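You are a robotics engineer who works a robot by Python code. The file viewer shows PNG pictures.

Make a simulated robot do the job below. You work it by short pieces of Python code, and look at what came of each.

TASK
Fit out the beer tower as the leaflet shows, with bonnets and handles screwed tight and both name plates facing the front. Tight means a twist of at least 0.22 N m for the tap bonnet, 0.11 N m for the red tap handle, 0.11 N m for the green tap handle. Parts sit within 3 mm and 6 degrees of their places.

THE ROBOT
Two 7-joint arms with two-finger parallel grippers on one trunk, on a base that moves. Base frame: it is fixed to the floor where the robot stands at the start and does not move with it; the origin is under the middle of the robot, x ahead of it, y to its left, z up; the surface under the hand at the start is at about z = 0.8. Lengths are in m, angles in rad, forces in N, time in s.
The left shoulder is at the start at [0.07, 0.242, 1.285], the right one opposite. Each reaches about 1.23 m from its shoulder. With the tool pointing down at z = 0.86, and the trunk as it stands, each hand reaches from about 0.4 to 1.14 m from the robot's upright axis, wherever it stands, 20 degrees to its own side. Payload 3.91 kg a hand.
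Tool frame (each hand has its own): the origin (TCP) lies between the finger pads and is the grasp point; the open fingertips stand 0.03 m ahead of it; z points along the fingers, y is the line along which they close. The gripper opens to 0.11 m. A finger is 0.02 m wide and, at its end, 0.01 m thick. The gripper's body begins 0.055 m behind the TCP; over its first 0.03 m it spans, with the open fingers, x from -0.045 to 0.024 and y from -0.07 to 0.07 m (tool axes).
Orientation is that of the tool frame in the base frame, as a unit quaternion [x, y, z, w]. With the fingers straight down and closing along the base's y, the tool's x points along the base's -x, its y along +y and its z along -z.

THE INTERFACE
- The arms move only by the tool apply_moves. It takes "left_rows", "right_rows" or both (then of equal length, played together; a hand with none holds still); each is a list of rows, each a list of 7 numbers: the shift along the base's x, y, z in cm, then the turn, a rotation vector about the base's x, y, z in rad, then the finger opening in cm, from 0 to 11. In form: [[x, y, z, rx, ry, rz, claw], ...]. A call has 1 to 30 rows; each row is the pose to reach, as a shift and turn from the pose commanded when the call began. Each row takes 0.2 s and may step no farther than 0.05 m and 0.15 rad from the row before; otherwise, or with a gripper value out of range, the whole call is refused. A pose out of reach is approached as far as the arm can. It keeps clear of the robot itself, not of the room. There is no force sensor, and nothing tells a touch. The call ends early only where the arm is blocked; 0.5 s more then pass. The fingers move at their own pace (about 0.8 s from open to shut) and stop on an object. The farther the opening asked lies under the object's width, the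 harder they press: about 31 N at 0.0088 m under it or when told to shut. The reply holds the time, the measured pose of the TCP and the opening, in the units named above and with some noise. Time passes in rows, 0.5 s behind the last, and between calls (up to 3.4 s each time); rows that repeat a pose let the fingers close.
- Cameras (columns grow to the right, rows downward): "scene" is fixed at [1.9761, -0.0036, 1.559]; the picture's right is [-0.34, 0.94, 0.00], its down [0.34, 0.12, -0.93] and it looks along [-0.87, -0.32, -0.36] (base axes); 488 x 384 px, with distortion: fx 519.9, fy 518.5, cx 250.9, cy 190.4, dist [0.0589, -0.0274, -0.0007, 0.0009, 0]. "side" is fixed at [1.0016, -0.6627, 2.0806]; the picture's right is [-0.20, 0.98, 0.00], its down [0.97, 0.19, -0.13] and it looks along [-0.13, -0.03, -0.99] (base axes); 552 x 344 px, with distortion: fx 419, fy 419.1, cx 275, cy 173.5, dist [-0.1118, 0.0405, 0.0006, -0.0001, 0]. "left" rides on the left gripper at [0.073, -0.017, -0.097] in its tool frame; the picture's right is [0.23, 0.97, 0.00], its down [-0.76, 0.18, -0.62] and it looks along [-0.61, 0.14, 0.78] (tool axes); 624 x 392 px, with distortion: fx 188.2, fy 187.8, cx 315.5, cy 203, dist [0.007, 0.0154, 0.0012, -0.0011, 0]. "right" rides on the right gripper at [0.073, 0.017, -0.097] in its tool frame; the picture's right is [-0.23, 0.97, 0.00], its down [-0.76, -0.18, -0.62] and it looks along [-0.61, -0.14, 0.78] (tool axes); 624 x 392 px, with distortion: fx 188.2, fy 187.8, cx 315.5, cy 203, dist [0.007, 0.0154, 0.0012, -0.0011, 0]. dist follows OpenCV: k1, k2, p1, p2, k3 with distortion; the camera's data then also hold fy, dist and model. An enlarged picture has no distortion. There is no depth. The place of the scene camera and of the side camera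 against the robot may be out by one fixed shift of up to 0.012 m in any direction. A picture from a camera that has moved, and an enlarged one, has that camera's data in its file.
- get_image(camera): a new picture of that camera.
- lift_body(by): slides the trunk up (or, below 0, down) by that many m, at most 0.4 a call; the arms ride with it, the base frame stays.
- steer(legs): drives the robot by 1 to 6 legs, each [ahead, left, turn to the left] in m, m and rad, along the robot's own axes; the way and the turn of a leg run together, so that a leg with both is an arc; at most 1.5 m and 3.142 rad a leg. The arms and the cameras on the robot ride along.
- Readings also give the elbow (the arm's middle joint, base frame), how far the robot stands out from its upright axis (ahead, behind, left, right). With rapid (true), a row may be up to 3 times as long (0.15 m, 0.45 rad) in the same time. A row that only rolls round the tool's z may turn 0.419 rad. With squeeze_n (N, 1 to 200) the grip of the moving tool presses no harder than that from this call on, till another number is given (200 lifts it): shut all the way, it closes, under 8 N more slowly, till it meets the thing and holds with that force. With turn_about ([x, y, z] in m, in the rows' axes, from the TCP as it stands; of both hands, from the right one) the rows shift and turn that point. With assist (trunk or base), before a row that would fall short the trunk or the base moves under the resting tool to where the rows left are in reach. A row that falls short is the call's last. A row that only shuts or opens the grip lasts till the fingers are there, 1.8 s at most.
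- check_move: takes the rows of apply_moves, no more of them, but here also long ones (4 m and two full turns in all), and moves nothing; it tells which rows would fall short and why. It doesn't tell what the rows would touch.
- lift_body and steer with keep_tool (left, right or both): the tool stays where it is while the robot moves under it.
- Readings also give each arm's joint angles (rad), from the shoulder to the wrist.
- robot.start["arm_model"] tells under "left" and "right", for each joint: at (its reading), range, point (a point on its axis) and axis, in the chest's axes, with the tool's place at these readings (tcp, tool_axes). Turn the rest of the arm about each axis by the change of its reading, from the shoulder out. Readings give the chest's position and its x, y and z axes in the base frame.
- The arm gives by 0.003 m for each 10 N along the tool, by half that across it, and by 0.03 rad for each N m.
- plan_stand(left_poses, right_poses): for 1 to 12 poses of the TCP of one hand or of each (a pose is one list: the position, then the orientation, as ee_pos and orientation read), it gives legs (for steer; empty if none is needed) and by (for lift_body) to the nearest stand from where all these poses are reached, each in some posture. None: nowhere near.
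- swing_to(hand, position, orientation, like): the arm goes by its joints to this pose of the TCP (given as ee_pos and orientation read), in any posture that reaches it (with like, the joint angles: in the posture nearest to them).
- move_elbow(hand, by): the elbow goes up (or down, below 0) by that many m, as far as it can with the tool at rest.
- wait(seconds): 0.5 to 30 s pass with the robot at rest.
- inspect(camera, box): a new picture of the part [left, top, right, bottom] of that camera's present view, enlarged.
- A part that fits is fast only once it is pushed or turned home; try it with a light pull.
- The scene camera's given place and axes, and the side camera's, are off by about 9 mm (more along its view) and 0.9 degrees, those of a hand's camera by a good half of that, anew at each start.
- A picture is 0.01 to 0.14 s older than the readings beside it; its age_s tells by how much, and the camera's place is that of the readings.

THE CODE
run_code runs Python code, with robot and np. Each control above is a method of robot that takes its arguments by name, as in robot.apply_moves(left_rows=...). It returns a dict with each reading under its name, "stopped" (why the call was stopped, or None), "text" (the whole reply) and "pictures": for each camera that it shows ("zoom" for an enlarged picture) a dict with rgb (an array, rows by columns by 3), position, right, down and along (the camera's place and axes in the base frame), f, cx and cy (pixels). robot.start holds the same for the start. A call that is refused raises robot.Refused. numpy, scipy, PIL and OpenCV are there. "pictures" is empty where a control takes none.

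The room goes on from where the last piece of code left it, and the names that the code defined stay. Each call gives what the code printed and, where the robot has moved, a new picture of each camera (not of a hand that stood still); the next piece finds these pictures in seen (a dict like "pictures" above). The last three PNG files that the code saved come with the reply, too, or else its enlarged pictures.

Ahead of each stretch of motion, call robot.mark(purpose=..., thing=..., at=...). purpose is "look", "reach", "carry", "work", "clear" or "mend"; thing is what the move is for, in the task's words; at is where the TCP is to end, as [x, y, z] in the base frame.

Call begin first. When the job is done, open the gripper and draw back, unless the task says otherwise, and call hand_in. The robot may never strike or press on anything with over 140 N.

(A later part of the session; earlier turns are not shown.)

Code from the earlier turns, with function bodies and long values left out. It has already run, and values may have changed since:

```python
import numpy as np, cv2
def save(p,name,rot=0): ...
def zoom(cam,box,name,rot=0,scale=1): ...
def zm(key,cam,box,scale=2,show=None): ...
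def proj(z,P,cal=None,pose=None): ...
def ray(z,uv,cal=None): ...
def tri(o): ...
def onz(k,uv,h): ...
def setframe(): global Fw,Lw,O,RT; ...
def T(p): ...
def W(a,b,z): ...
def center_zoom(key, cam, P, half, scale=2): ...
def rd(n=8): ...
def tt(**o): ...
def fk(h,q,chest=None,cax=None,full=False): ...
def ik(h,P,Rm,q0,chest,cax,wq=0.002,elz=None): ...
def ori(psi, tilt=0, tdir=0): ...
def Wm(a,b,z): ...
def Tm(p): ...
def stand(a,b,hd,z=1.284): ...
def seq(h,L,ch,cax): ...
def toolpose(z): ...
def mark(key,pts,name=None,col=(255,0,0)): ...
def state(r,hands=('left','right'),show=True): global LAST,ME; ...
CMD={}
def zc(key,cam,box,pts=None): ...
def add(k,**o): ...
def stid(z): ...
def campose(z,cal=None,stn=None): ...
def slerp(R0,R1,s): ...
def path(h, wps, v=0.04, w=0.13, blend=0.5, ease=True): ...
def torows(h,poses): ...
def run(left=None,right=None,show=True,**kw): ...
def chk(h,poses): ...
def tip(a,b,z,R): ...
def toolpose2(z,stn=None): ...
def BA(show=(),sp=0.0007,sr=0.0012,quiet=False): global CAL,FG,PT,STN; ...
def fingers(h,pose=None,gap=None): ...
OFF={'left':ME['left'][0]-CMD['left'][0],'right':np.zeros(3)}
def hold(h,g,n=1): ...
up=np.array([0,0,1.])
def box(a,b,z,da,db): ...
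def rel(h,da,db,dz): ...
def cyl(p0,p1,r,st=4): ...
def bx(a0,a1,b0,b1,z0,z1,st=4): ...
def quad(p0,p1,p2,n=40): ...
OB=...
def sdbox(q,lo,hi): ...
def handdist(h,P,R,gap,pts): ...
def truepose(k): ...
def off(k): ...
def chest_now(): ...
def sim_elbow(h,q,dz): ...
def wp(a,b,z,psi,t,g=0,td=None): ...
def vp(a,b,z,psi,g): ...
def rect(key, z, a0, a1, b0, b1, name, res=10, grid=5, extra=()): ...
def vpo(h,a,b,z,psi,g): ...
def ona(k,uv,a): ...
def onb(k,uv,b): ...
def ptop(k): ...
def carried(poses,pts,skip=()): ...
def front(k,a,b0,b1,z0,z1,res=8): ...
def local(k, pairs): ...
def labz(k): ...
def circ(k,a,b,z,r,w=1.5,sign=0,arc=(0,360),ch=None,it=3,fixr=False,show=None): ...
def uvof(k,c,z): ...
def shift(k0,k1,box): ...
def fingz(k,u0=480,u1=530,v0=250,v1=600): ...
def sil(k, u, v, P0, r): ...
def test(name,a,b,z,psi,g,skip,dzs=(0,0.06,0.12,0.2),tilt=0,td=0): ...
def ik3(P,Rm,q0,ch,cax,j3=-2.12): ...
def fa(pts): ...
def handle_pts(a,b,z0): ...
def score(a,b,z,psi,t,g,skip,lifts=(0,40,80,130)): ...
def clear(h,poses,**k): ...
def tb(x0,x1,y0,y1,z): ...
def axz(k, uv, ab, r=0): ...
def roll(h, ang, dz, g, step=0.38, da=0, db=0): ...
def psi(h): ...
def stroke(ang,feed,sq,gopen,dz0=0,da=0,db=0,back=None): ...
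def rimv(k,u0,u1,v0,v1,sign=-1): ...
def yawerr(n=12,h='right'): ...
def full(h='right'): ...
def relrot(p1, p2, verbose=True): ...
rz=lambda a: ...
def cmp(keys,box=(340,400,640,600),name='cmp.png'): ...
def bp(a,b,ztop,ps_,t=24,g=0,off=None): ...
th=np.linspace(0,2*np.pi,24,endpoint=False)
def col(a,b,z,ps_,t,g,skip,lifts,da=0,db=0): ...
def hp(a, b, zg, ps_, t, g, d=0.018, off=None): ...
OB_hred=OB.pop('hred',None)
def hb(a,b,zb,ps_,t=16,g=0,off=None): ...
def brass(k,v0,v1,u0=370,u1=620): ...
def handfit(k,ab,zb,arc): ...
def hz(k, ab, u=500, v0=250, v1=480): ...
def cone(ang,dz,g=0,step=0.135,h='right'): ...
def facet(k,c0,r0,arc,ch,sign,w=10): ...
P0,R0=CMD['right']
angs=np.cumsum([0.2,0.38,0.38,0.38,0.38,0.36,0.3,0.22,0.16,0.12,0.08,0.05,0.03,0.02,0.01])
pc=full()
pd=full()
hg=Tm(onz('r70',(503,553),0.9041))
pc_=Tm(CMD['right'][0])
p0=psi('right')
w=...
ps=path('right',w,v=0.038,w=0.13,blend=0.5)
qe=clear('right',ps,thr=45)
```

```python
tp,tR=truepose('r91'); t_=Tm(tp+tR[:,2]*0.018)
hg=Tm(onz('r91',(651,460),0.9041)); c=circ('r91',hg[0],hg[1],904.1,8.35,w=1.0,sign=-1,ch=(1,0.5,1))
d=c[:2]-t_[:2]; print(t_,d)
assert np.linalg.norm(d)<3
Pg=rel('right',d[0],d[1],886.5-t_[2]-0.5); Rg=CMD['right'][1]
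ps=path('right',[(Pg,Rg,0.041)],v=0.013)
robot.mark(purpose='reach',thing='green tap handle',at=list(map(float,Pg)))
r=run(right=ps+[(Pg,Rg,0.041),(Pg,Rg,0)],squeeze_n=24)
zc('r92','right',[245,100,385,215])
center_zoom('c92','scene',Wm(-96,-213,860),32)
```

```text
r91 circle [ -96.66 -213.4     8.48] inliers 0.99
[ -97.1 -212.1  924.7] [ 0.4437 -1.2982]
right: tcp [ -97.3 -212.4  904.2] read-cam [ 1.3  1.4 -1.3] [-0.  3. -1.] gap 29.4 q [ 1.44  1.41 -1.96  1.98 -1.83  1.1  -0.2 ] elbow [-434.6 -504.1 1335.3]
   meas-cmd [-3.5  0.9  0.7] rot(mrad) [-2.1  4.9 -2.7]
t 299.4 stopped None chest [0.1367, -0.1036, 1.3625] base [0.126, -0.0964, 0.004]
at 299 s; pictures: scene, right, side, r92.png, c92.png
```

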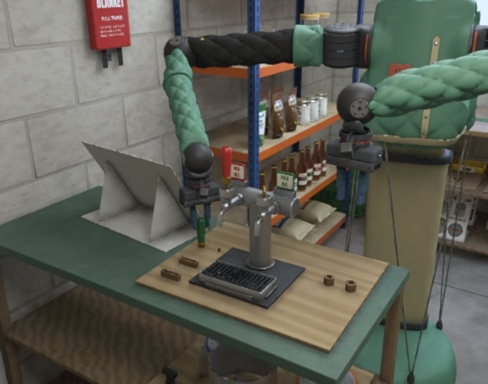

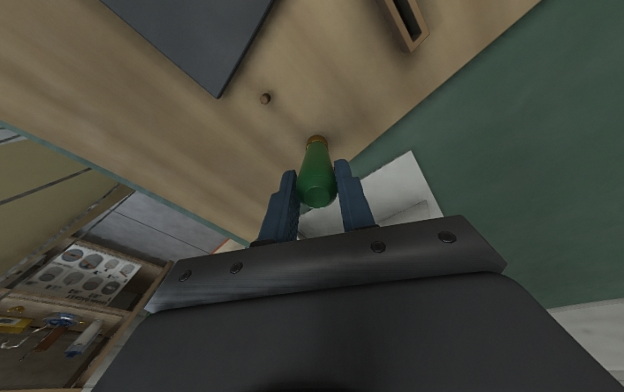

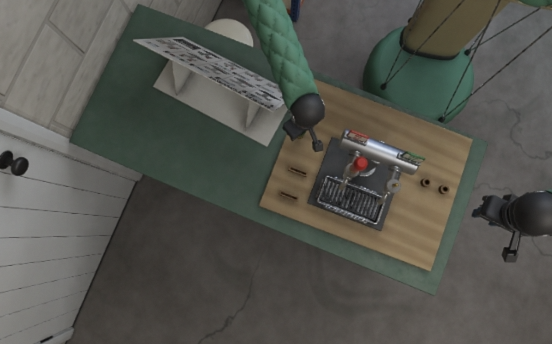

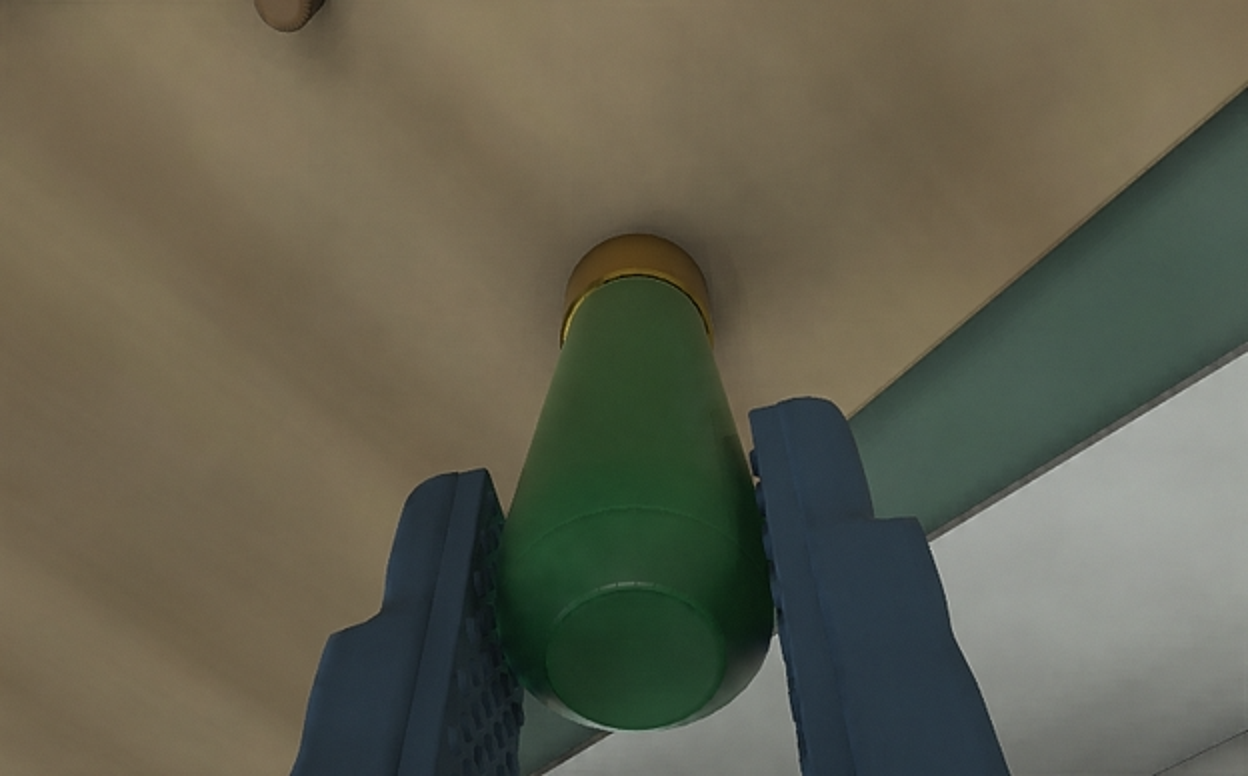

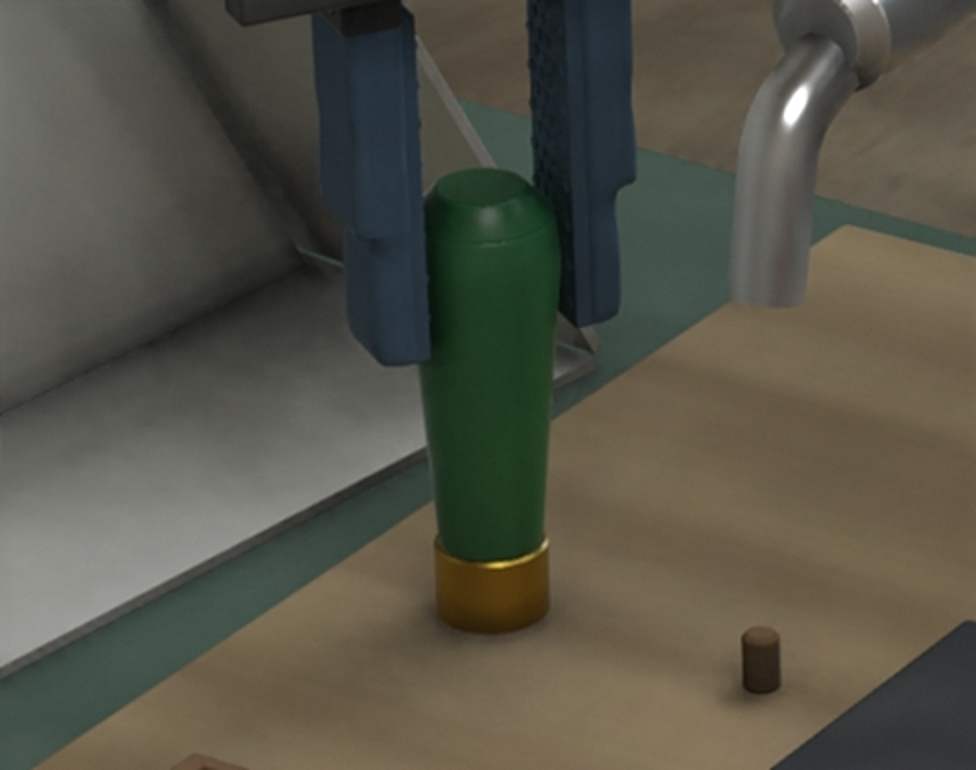

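```python
tp,tR=truepose('r92')
hg=Tm(onz('r92',(635,657),0.9041)); c=circ('r92',hg[0],hg[1],904.1,8.35,w=1.0,sign=-1,ch=(1,0.5,1))
cb=circ('r92',c[0],c[1],809.7,11.5,w=2.0,sign=-1,ch=(1,0.5,-1.5),arc=(-20,135),fixr=True)
HT=(Wm(c[0],c[1],904.1)-tp)@tR; HB=(Wm(cb[0],cb[1],809.7)-tp)@tR; hax=(HT-HB)/np.linalg.norm(HT-HB); print(HT*1000,HB*1000,hax)
OB_hgrn=OB.pop('hgrn',None)
R0=CMD['right'][1]
w=[(rel('right',0,0,40),R0,0),hb(-95,-195,920,58,0),hb(-85,-172,1040,64,0),hb(-58,-115,1145,85,0),hb(-42,-10,1135,110,0),hb(-3,50,1113,123,0),hb(-0.2,54.8,1099,123,0)]
ps=path('right',w,v=0.038,w=0.135,blend=0.5)
qe=clear('right',ps,thr=45); chk('right',ps)
e1=np.cross(hax,[0,1,0]); e1/=np.linalg.norm(e1); e2=np.cross(hax,e1)
Hpts=np.array([HB+hax*h+r_*(e1*np.cos(t)+e2*np.sin(t)) for h,r_ in((0,0),(0,.006),(0,.0115),(.015,.0115),(.035,.012),(.055,.0135),(.075,.015),(.09,.014)) for t in th])
dense=[(P0_+(P1_-P0_)*s+OFF['right'],R0_,0) for (P0_,R0_,_),(P1_,_,_) in zip(ps,ps[1:]) for s in (0,.33,.67)]
carried(dense,Hpts)
for P,R,g in ps: print(Tm(P+OFF['right']+R@HB))
```

```text
r92 circle [ -96.69 -211.32    8.98] inliers 0.81
r92 circle [ -97.31 -213.31   11.5 ] inliers 0.9
[ 1.2454 -0.0406  0.0666] [-0.3566  0.7846 94.4724] [ 0.017  -0.0087 -0.9998]
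right 18 {'bar': (27.6, 'cam', 0), 'holdR': (39.1, 'cam', 2), 'leaflet': (18.9, 'block', 0), 'predT': (36.1, 'cam', 3), 'hredT': (37.6, 'finger', 13)}
   q min [ 1.45  1.01 -1.96  1.97 -1.81  1.11 -1.01] max [ 1.79  1.47 -1.68  2.12 -1.47  1.63 -0.21] end elbow [-246. -382. 1399.]
18 rows: every row is in reach
  part predT 24.2 28
  part levL 7.0 50
  part hredT 21.0 37
[ -95.4 -214.2  819.3]
[ -95.3 -212.5  843.7]
[ -95.2 -206.4  878.1]
[ -94.6 -197.5  912.8]
[ -92.6 -189.7  947.7]
[ -89.8 -183.   982.8]
[ -86.6 -175.8 1017.6]
[ -81.5 -164.7 1050.8]
[ -73.8 -148.3 1083.6]
[ -65.9 -131.7 1114.3]
[ -58.9 -111.2 1135.9]
[ -53.3  -84.3 1142. ]
[ -48.6  -53.6 1139.2]
[ -42.6  -23.1 1135.5]
[ -30.5    6.4 1128.5]
[ -13.6   33.7 1117. ]
[  -2.8   50.6 1105.2]
[  -0.2   54.8 1099. ]
at 299 s; pictures: scene, side
```

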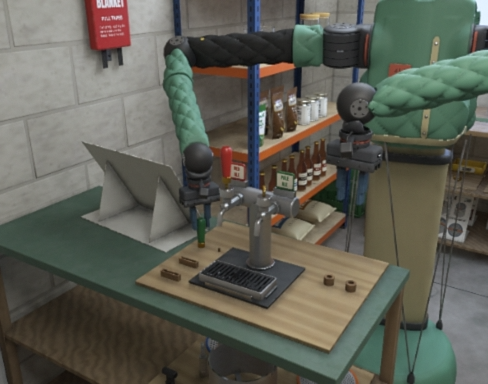

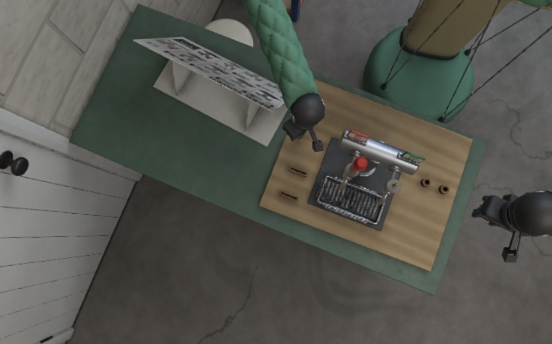

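```python
w=[(rel('right',0,0,45),R0,0),hb(-95,-195,925,58,0),hb(-85,-175,1040,64,0),hb(-62,-120,1150,85,0),hb(-48,-5,1140,110,0),hb(-3,52,1120,123,0),hb(-0.2,54.8,1098.5,123,0)]
ps=path('right',w,v=0.038,w=0.135,blend=0.5)
qe=clear('right',ps,thr=30)
robot.mark(purpose='carry',thing='green tap handle',at=list(map(float,hb(-0.2,54.8,1086,123,0)[0])))
r=run(right=ps)
zc('r93','right',[270,105,360,180])
center_zoom('c93','scene',Wm(0,55,1100),25)
zc('l93','left',[510,150,624,235])
```

```text
right 18 {'bar': (27.6, 'cam', 0), 'leaflet': (18.9, 'block', 0)}
   q min [ 1.45  1.01 -1.96  1.97 -1.81  1.12 -1.01] max [ 1.79  1.47 -1.67  2.11 -1.46  1.64 -0.21] end elbow [-246. -382. 1398.]
right: tcp [  -1.7   55.  1194. ] read-cam [-1.9  1.  -0.5] [-2.  2. -0.] gap 29.4 q [ 1.75  1.01 -1.74  1.98 -1.49  1.52 -1.01] elbow [-255.2 -381.6 1414.1]
   meas-cmd [-2.6  0.1  2.8] rot(mrad) [2.5 2.9 4.1]
t 303.6 stopped None chest [0.1378, -0.1029, 1.362] base [0.126, -0.0964, 0.004]
at 304 s; pictures: scene, right, side, r93.png, c93.png, l93.png
```

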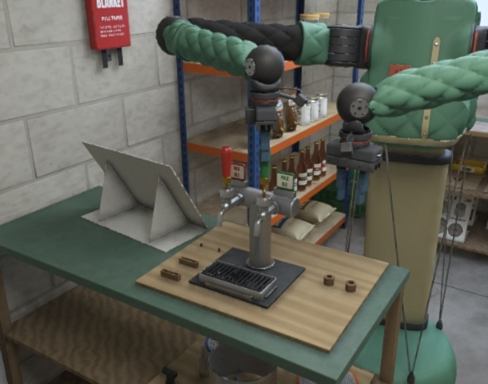

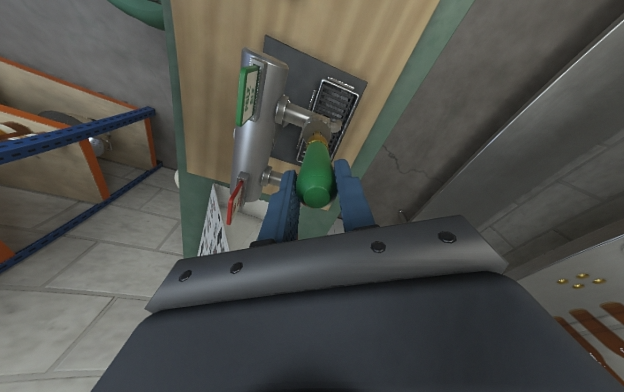

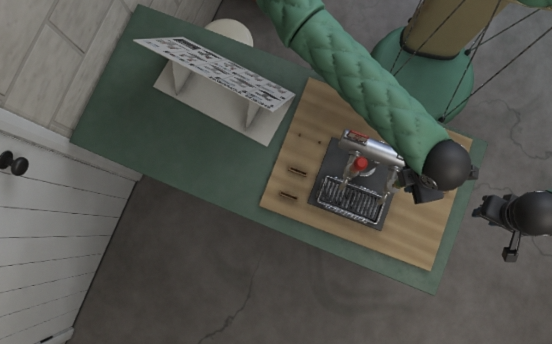

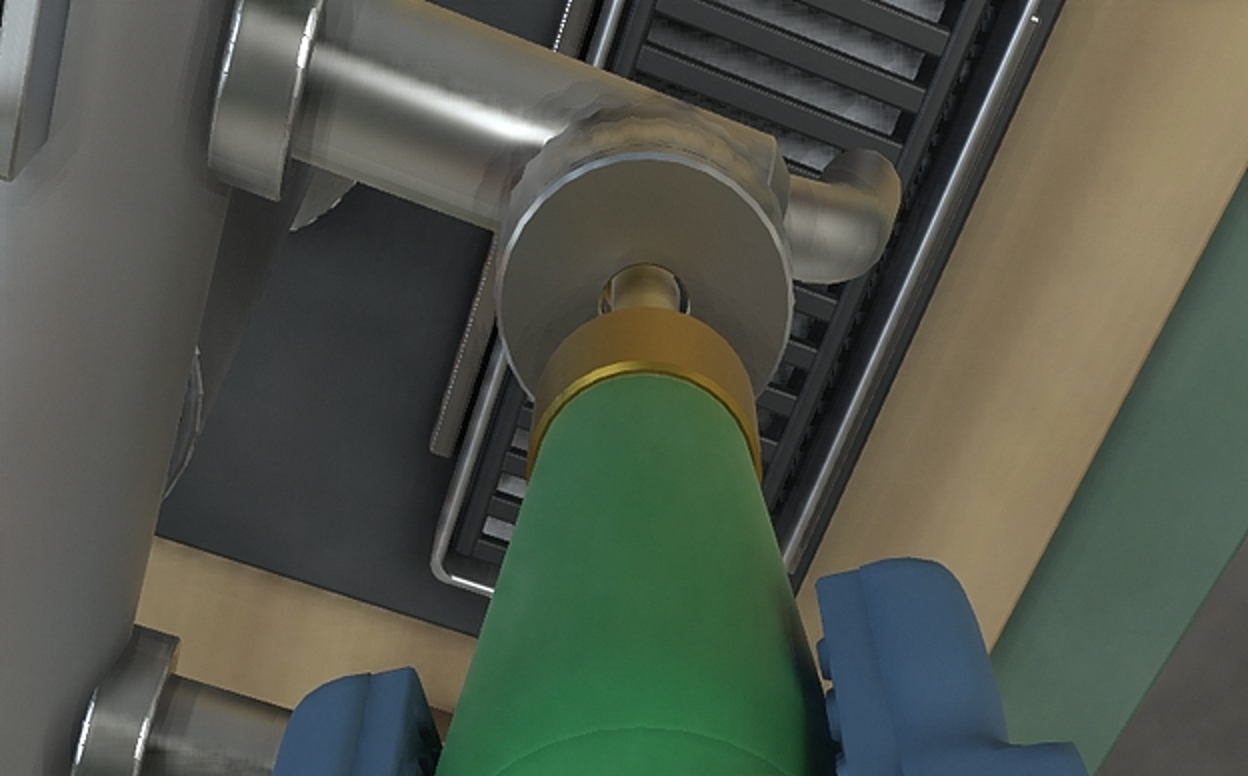

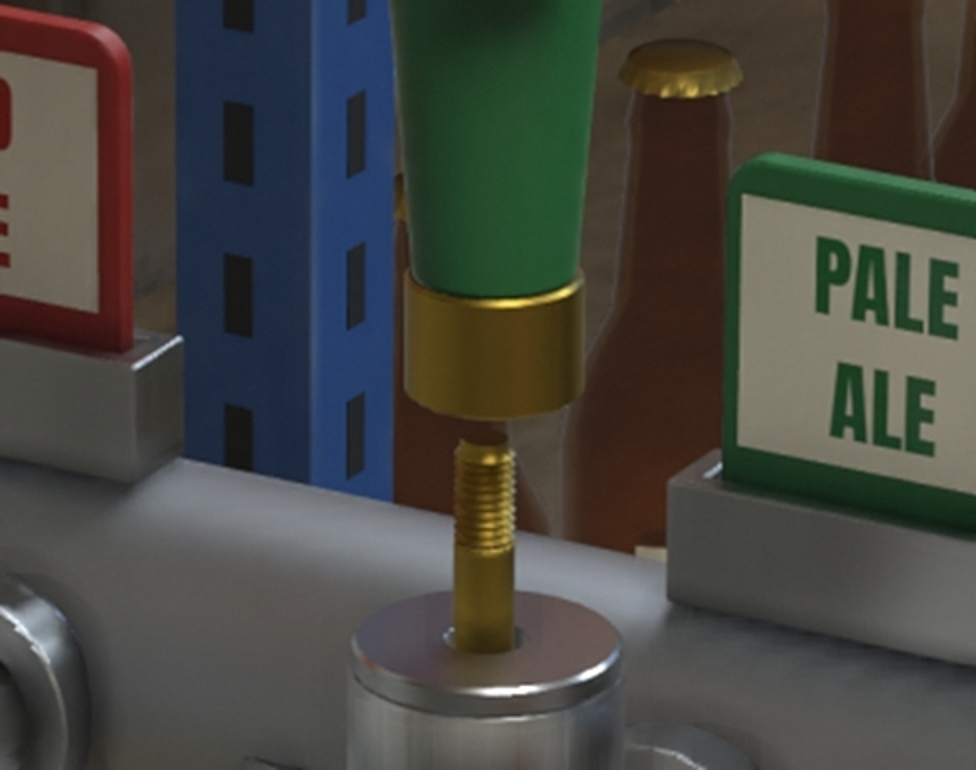

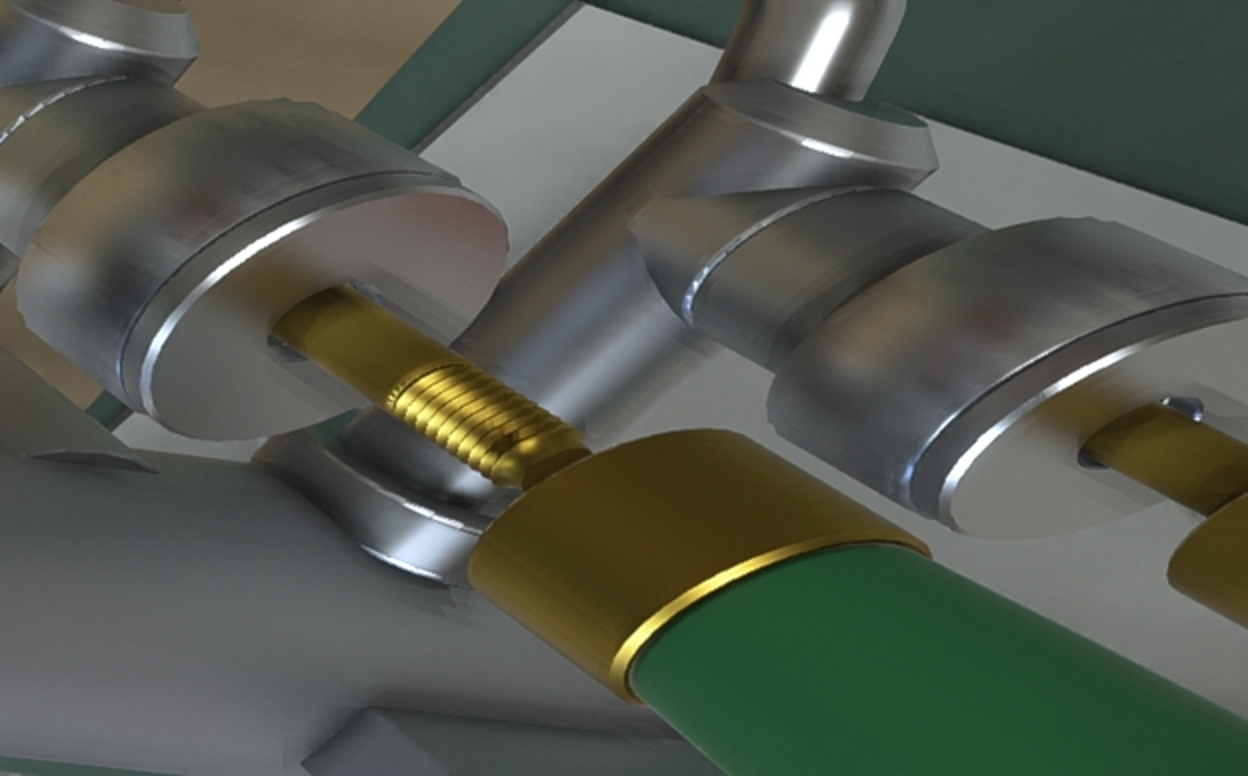

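```python
print(brass('c93',350,385),brass('c93',565,590,u0=430,u1=540),hz('c93',(-0.2,54.8),u=512,v1=420))
tp,tR=truepose('r93'); b_=Tm(tp+tR@HB); print(b_)
c1=circ('r93',b_[0],b_[1],b_[2]+0.3,11.5,w=1.5,sign=-1,arc=(45,200),ch=(1,0.5,-1.5),fixr=True)
bt=Tm(onz('r93',(645,309),1.0653)); c2=circ('r93',bt[0],bt[1],1065.3,16.9,w=1.2,sign=0,arc=(20,225))
print('handle->tap',c2[:2]-c1[:2],'lever',Tm(onz('r93',(646,300),1.0653))[:2]-bt[:2])
# left camera
lv=Tm(onz('l93',(556,470),1.0933)); print('lever tip',lv)
c3=circ('l93',lv[0],lv[1],1099.3,11.5,w=2.5,sign=-1,arc=(5,170),ch=(1,0.5,-1.5),fixr=True); print(lv[:2]-c3[:2])
```

```text
(np.float64(394.1), np.float64(580.9), np.float64(487.5)) (np.float64(455.3), np.float64(512.6), np.float64(483.9)) (303.7, 1100.3799999999999)
[  -1.1   55.4 1099.5]
r93 circle [-1.14 55.67 11.5 ] inliers 1.0
r93 circle [-0.68 55.28 16.9 ] inliers 0.81
handle->tap [ 0.4545 -0.3976] lever [-0.2  1. ]
lever tip [   1.    56.7 1093.3]
l93 circle [-0.43 55.51 11.5 ] inliers 0.82
[1.428 1.187]
at 304 s; pictures: none, as the robot has not moved
```

```python
R=CMD['right'][1]
ps=path('right',[(rel('right',0.8,-0.7,-5.3),R,0)],v=0.003)
r=run(right=ps)
zc('r94','right',[270,105,360,180])
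center_zoom('c94','scene',Wm(0,55,1100),25)
print(brass('c94',385,415,u0=398),brass('c94',565,590,u0=430,u1=540),hz('c94',(-0.2,54.8),u=512,v1=420))
tp,tR=truepose('r94'); b_=Tm(tp+tR@HB); print(b_)
c1=circ('r94',b_[0],b_[1],b_[2]+0.3,11.5,w=1.5,sign=-1,arc=(45,200),ch=(1,0.5,-1.5),fixr=True)
c2=circ('r94',c1[0],c1[1],1065.3,16.9,w=1.5,sign=0,arc=(20,225)); d=c2[:2]-c1[:2]
print('handle->tap',d,'lateral',d@[0.839,0.545])
```

```text
right: tcp [  -1.3   55.8 1189.4] read-cam [-1.4  0.8  1.5] [-1.  2. -2.] gap 29.4 q [ 1.75  1.01 -1.74  1.98 -1.5   1.51 -1.01] elbow [-256.6 -379.6 1413.3]
   meas-cmd [-3.   1.7  3.5] rot(mrad) [1.2 2.3 2.5]
t 304.6 stopped None chest [0.1383, -0.1026, 1.362] base [0.126, -0.0964, 0.004]
(np.float64(401.8), np.float64(573.1), np.float64(487.4)) (np.float64(455.3), np.float64(512.6), np.float64(484.0)) (347.9, 1094.43)
[  -0.7   56.1 1094.9]
r94 circle [-0.7  56.37 11.5 ] inliers 0.96
r94 circle [-1.61 55.73 16.97] inliers 0.83
handle->tap [-0.9091 -0.6406] lateral -1.1118330915205898
at 305 s; pictures: scene, right, side, r94.png, c94.png
```

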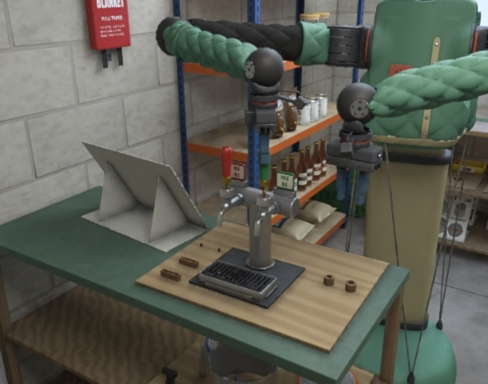

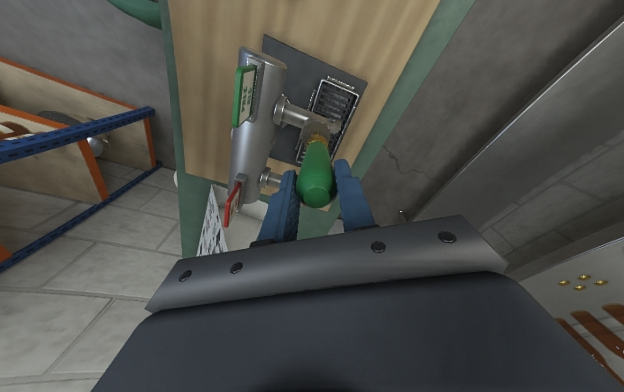

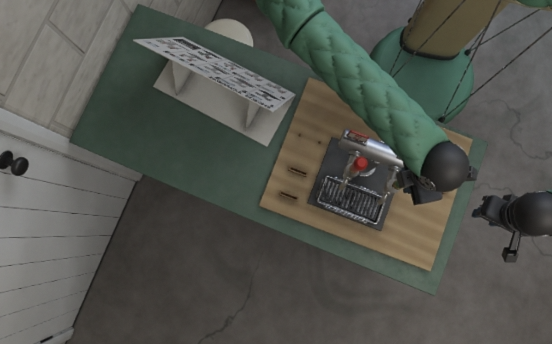

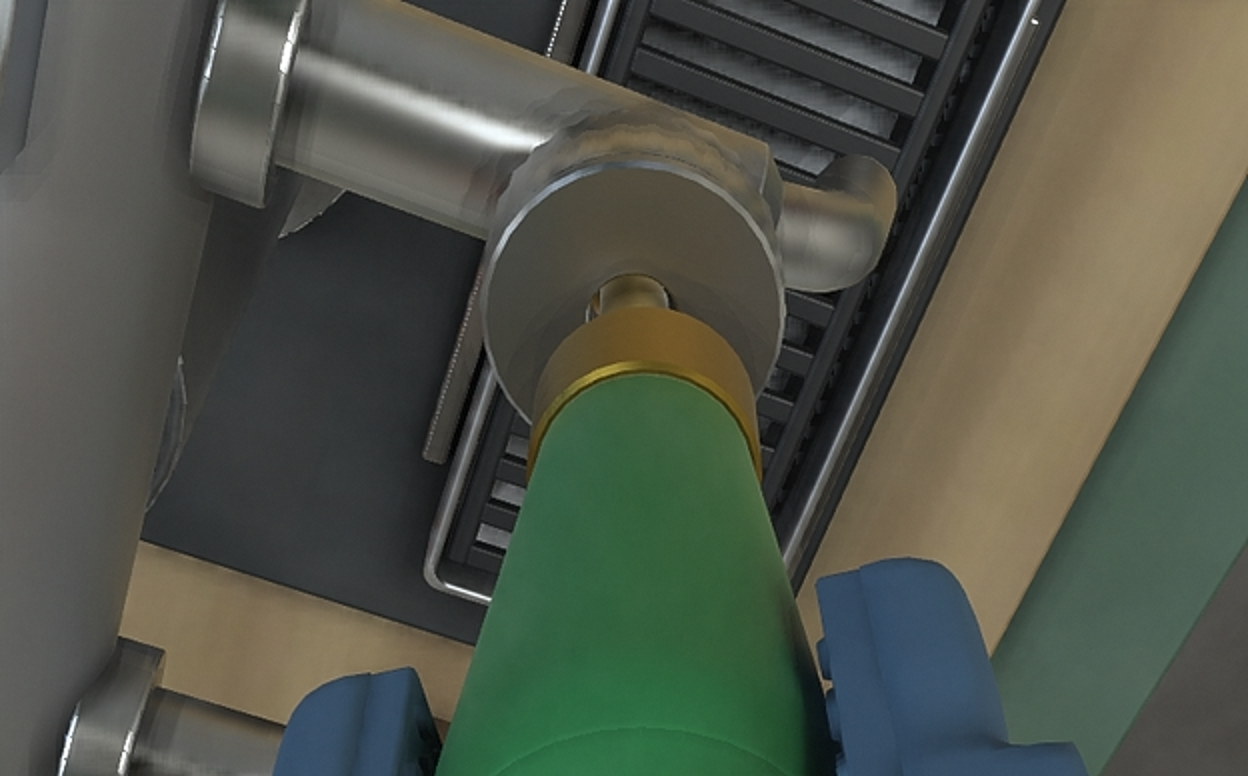

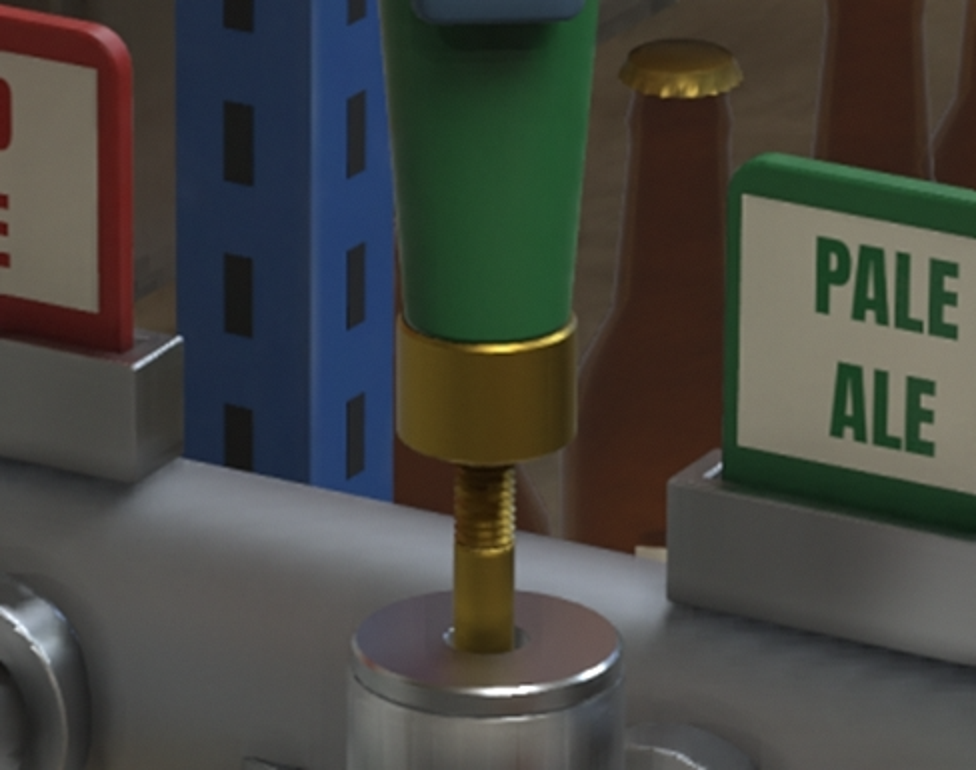

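```python
R=CMD['right'][1]
ps=[(rel('right',-0.6,-0.7,z),R,0) for z in (-0.5,-2,-4.5,-7,-9,-9.8)]
r=run(right=ps)
zc('r95','right',[270,105,360,180])
center_zoom('c95','scene',Wm(0,55,1100),25)
print(brass('c95',440,470,u0=392),brass('c95',575,595,u0=430,u1=540),hz('c95',(-0.2,54.8),u=505,v1=460))
```

```text
right: tcp [  -0.9   53.6 1180.8] read-cam [-0.2  0.4 -1.1] [ 0.  2. -3.] gap 29.4 q [ 1.74  1.01 -1.74  1.98 -1.51  1.5  -1.01] elbow [-256.7 -382.3 1408.4]
   meas-cmd [-2.1  0.1  4.7] rot(mrad) [-1.2  0.5  1.5]
t 305.9 stopped None chest [0.1375, -0.1025, 1.3621] base [0.126, -0.0964, 0.004]
(np.float64(395.3), np.float64(570.5), np.float64(482.9)) (np.float64(455.2), np.float64(512.7), np.float64(484.0)) (403.4, 1086.94)
at 306 s; pictures: scene, right, side, r95.png, c95.png
```

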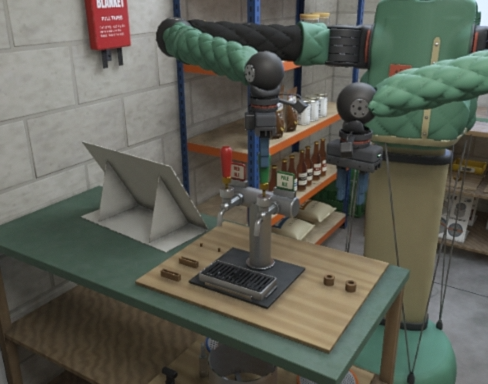

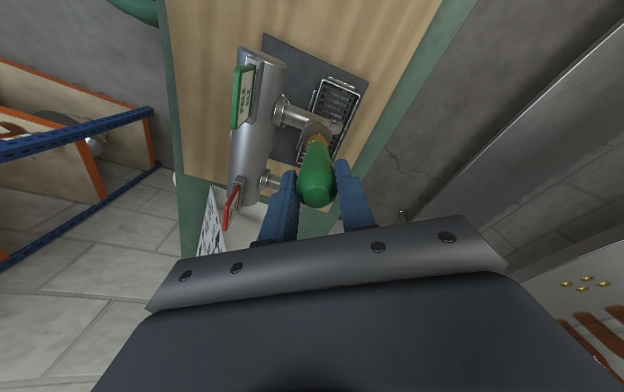

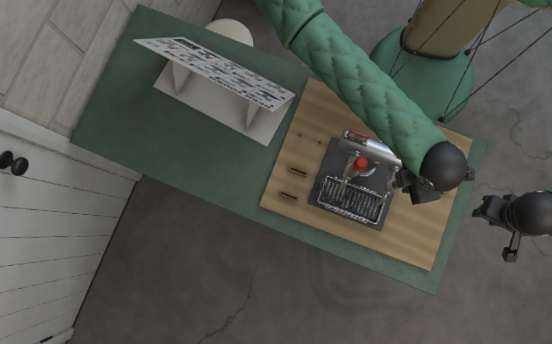

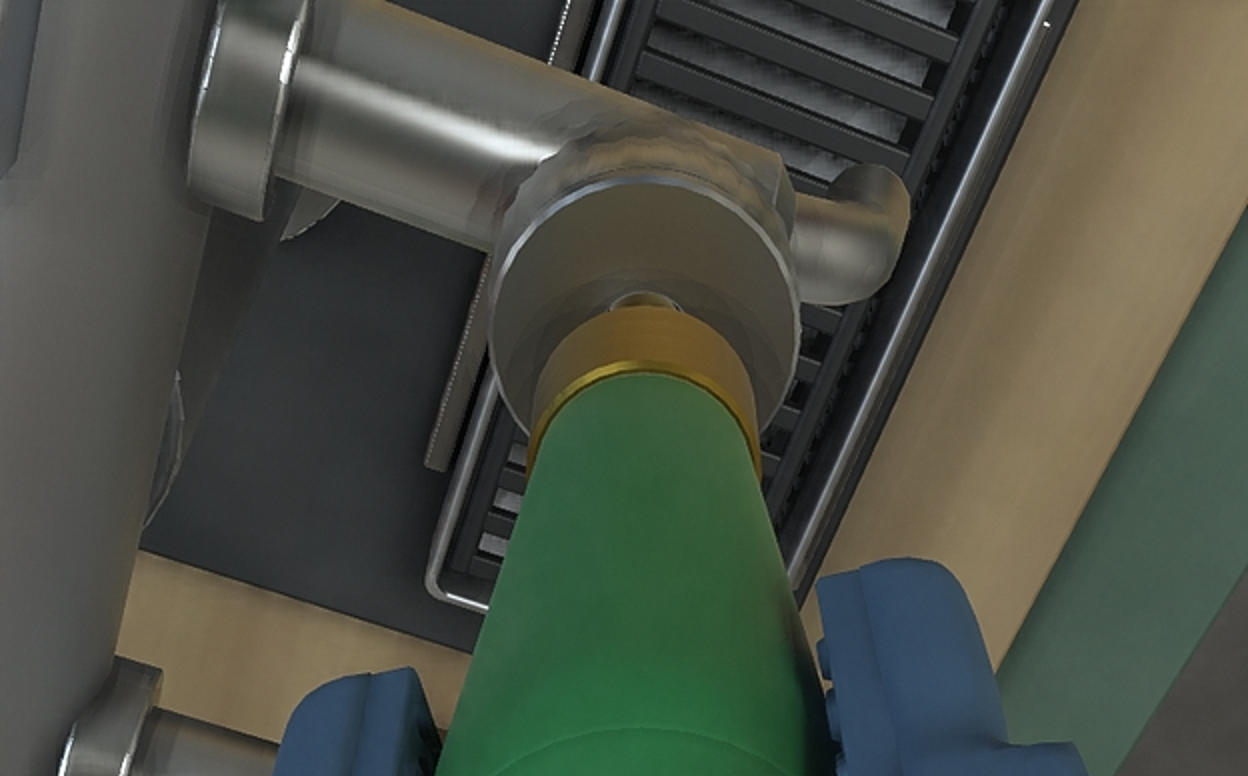

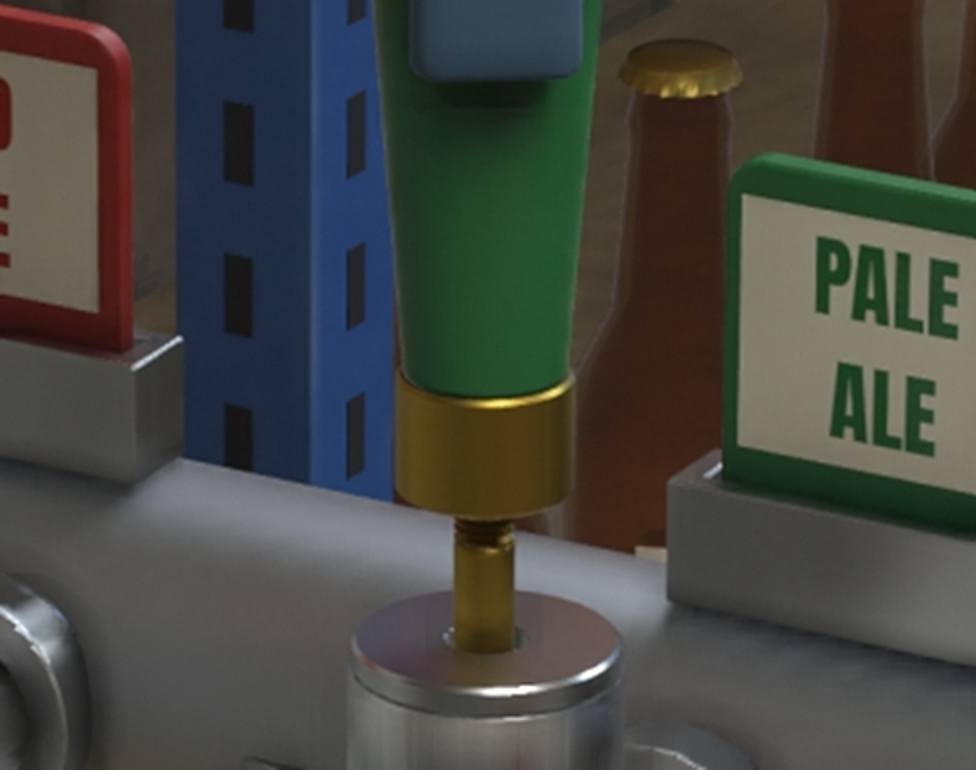

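```python
HB=np.array([0,0.0005,0.0945])
ps=cone(3.85,-0.4,step=0.36)
robot.mark(purpose='work',thing='green tap handle',at=list(map(float,ps[-1][0])))
r=run(right=ps)
center_zoom('c96','scene',Wm(0,55,1100),25)
print(brass('c96',440,470,u0=390),hz('c96',(-0.2,54.8),u=505,v1=460))
zc('r96','right',[245,100,385,215])
```

```text
right: tcp [   1.5   53.8 1180.3] read-cam [-1.3  0.9 -1. ] [0. 1. 0.] gap 29.4 q [ 1.81  1.   -1.83  1.98 -1.48  1.46  2.83] elbow [-256.  -377.4 1425.5]
   meas-cmd [-0.6  0.1  4.6] rot(mrad) [2.1 1.4 3.4]
t 308.7 stopped None chest [0.1376, -0.1021, 1.3589] base [0.126, -0.0964, 0.004]
(np.float64(393.6), np.float64(566.9), np.float64(480.3)) (410.9, 1085.93)
at 309 s; pictures: scene, right, side, c96.png, r96.png
```

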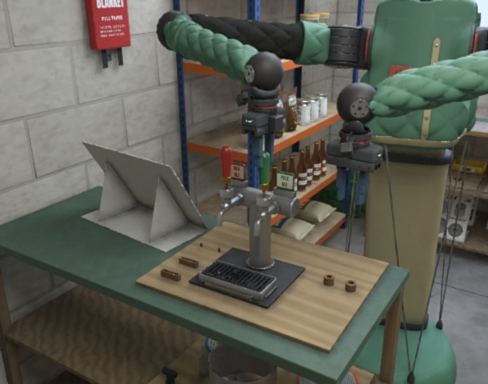

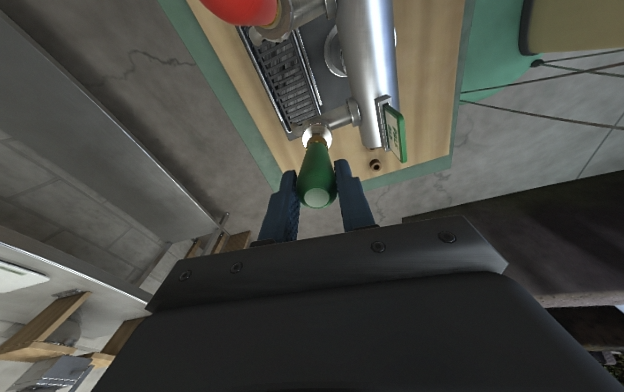

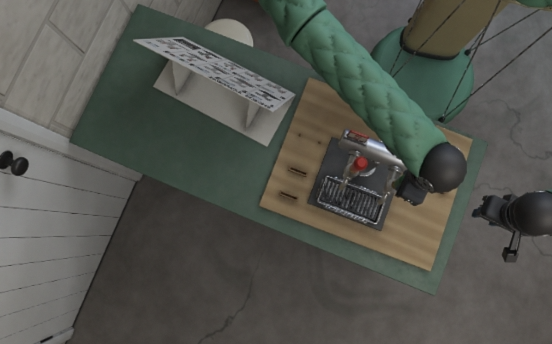

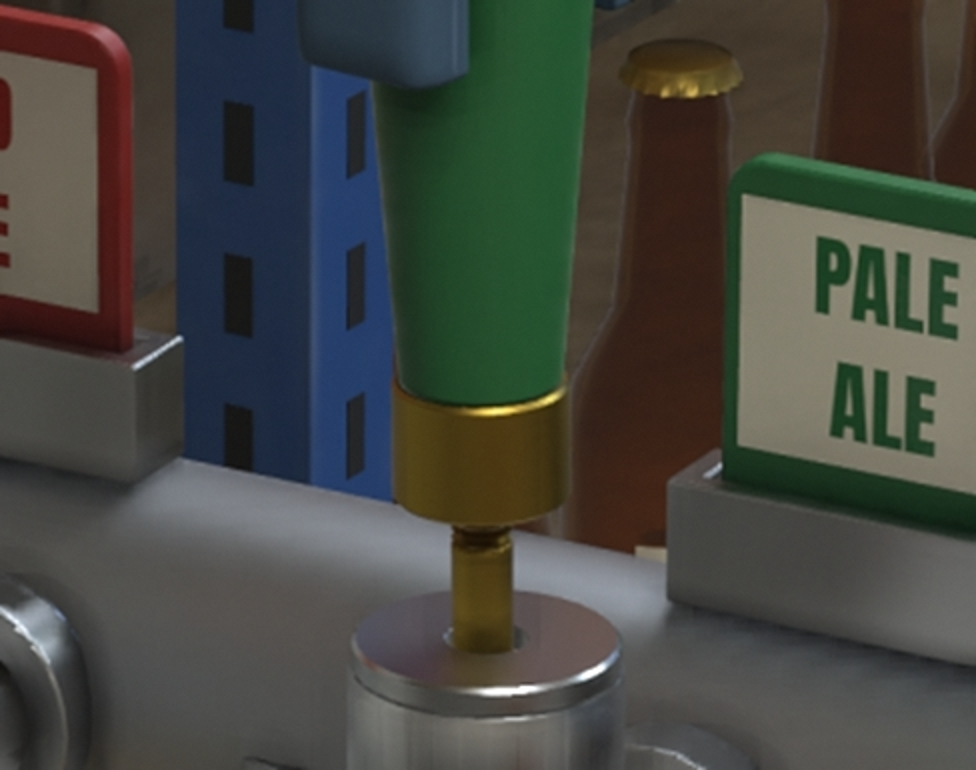

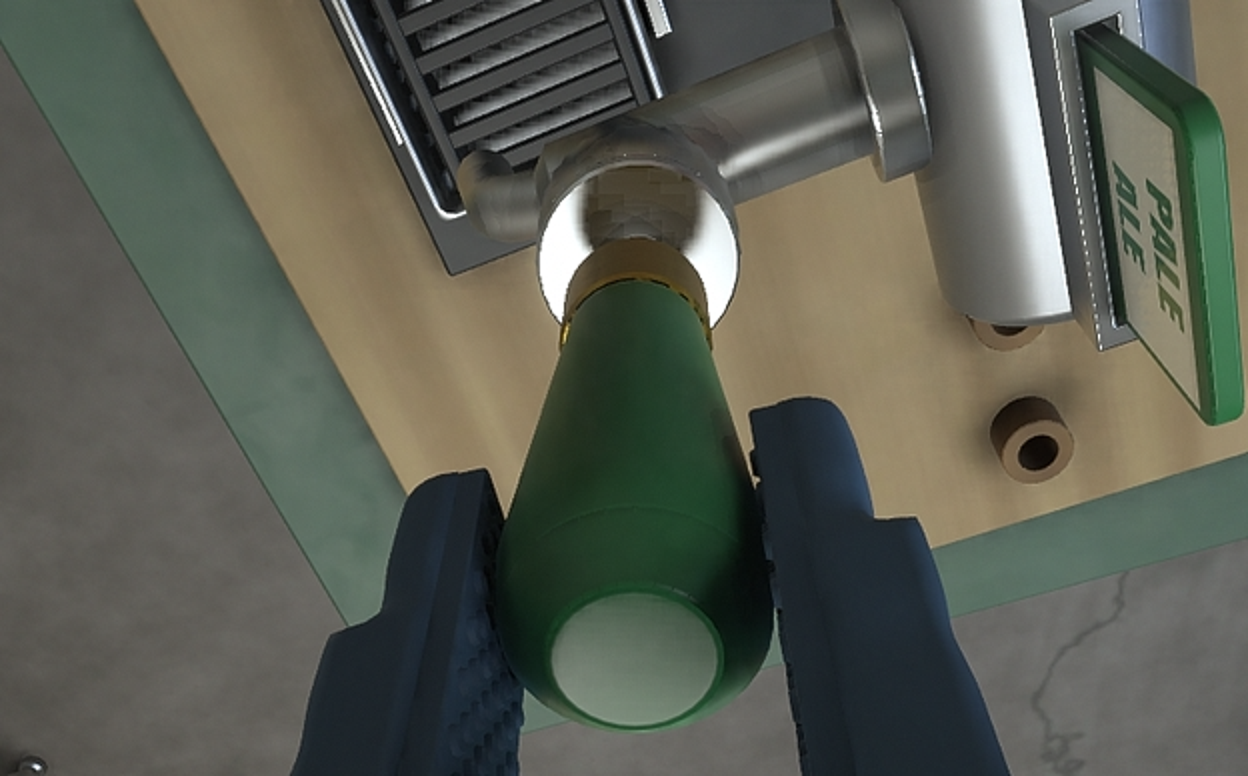

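```python
print(Tm(CMD['right'][0]))
robot.mark(purpose='work',thing='green tap handle',at=list(map(float,rel('right',-0.7,1.1,-2.5))))
hprev=1085.93
for i,(dz0,da,db) in enumerate([(2.0,-0.7,1.1),(0.9,0,0),(0.9,0,0)]):
    r=stroke(5.65,2.0,20,0.040,dz0=dz0,da=da,db=db)
    k='c%d'%(97+i); center_zoom(k,'scene',Wm(0,55,1100),25)
    h_=hz(k,(-0.2,54.8),u=505,v1=470); print(k,h_,brass(k,460,490,u0=388))
    if r['stopped'] or not 0.5<hprev-h_[1]<1.8: break
    hprev=h_[1]
```

```text
[   2.1   53.7 1175.7]
right: tcp [  -0.7   56.1 1178.9] read-cam [ 0.2 -1.  -0.6] [ 0. -1. -1.] gap 29.6 q [ 1.72  1.01 -1.73  1.98 -1.52  1.52 -2.8 ] elbow [-257.4 -381.6 1403.3]
   meas-cmd [-2.1  1.3  1.2] rot(mrad) [-2.9  1.5  0.5]
t 313.8 stopped None chest [0.1373, -0.1009, 1.3608] base [0.126, -0.0964, 0.004]
right: tcp [  -0.4   55.  1179.5] read-cam [ 0.9 -0.2  0.5] [-1.  2.  0.] gap 29.6 q [ 1.79  1.   -1.82  1.98 -1.49  1.47  2.85] elbow [-254.4 -379.1 1424.5]
   meas-cmd [-1.8  0.2  3.9] rot(mrad) [ 4.1  1.7 -5.4]
t 317.4 stopped None chest [0.1378, -0.1017, 1.3625] base [0.126, -0.0964, 0.004]
c97 (419.3, 1084.78) (np.float64(394.2), np.float64(572.2), np.float64(483.2))
right: tcp [  -1.4   54.  1178.8] read-cam [-1.6  0.2 -0.6] [-2.  1. -3.] gap 29.6 q [ 1.71  1.01 -1.72  1.98 -1.52  1.51 -2.81] elbow [-255.2 -382.2 1401.4]
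   meas-cmd [-2.7 -0.8  2.2] rot(mrad) [4.8 4.8 0.9]
t 322.4 stopped None chest [0.1384, -0.1011, 1.3621] base [0.126, -0.0964, 0.004]
right: tcp [  -0.1   55.  1177.4] read-cam [-0.5  0.4 -0.6] [ 2.  0. -1.] gap 29.6 q [ 1.8   1.   -1.83  1.99 -1.5   1.46  2.84] elbow [-255.4 -379.  1423.3]
   meas-cmd [-1.4  0.2  2.8] rot(mrad) [ 2.  -5.1  0.4]
t 326.0 stopped None chest [0.1373, -0.1018, 1.3613] base [0.126, -0.0964, 0.004]
c98 (426.8, 1083.77) (np.float64(394.4), np.float64(575.0), np.float64(484.7))
right: tcp [  -1.    54.3 1177.1] read-cam [-2.7 -1.5  0.1] [-2.  2.  1.] gap 29.7 q [ 1.72  1.01 -1.73  1.98 -1.52  1.51 -2.81] elbow [-257.9 -381.9 1403.9]
   meas-cmd [-2.4 -0.5  1.6] rot(mrad) [4.7 1.5 5.2]
t 331.3 stopped None chest [0.1378, -0.102, 1.3615] base [0.126, -0.0964, 0.004]
right: tcp [   0.3   55.3 1176.9] read-cam [-0.6  0.8  1.8] [-2.  1. -1.] gap 29.7 q [ 1.78  1.   -1.82  1.98 -1.5   1.47  2.85] elbow [-254.5 -380.5 1422.9]
   meas-cmd [-1.   0.5  3.4] rot(mrad) [-0.2 -3.3 -3.6]
t 334.9 stopped None chest [0.1379, -0.1011, 1.3623] base [0.126, -0.0964, 0.004]
c99 (434.9, 1082.68) (np.float64(394.3), np.float64(571.5), np.float64(482.9))
at 335 s; pictures: scene, right, side, c97.png, c98.png, c99.png
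```

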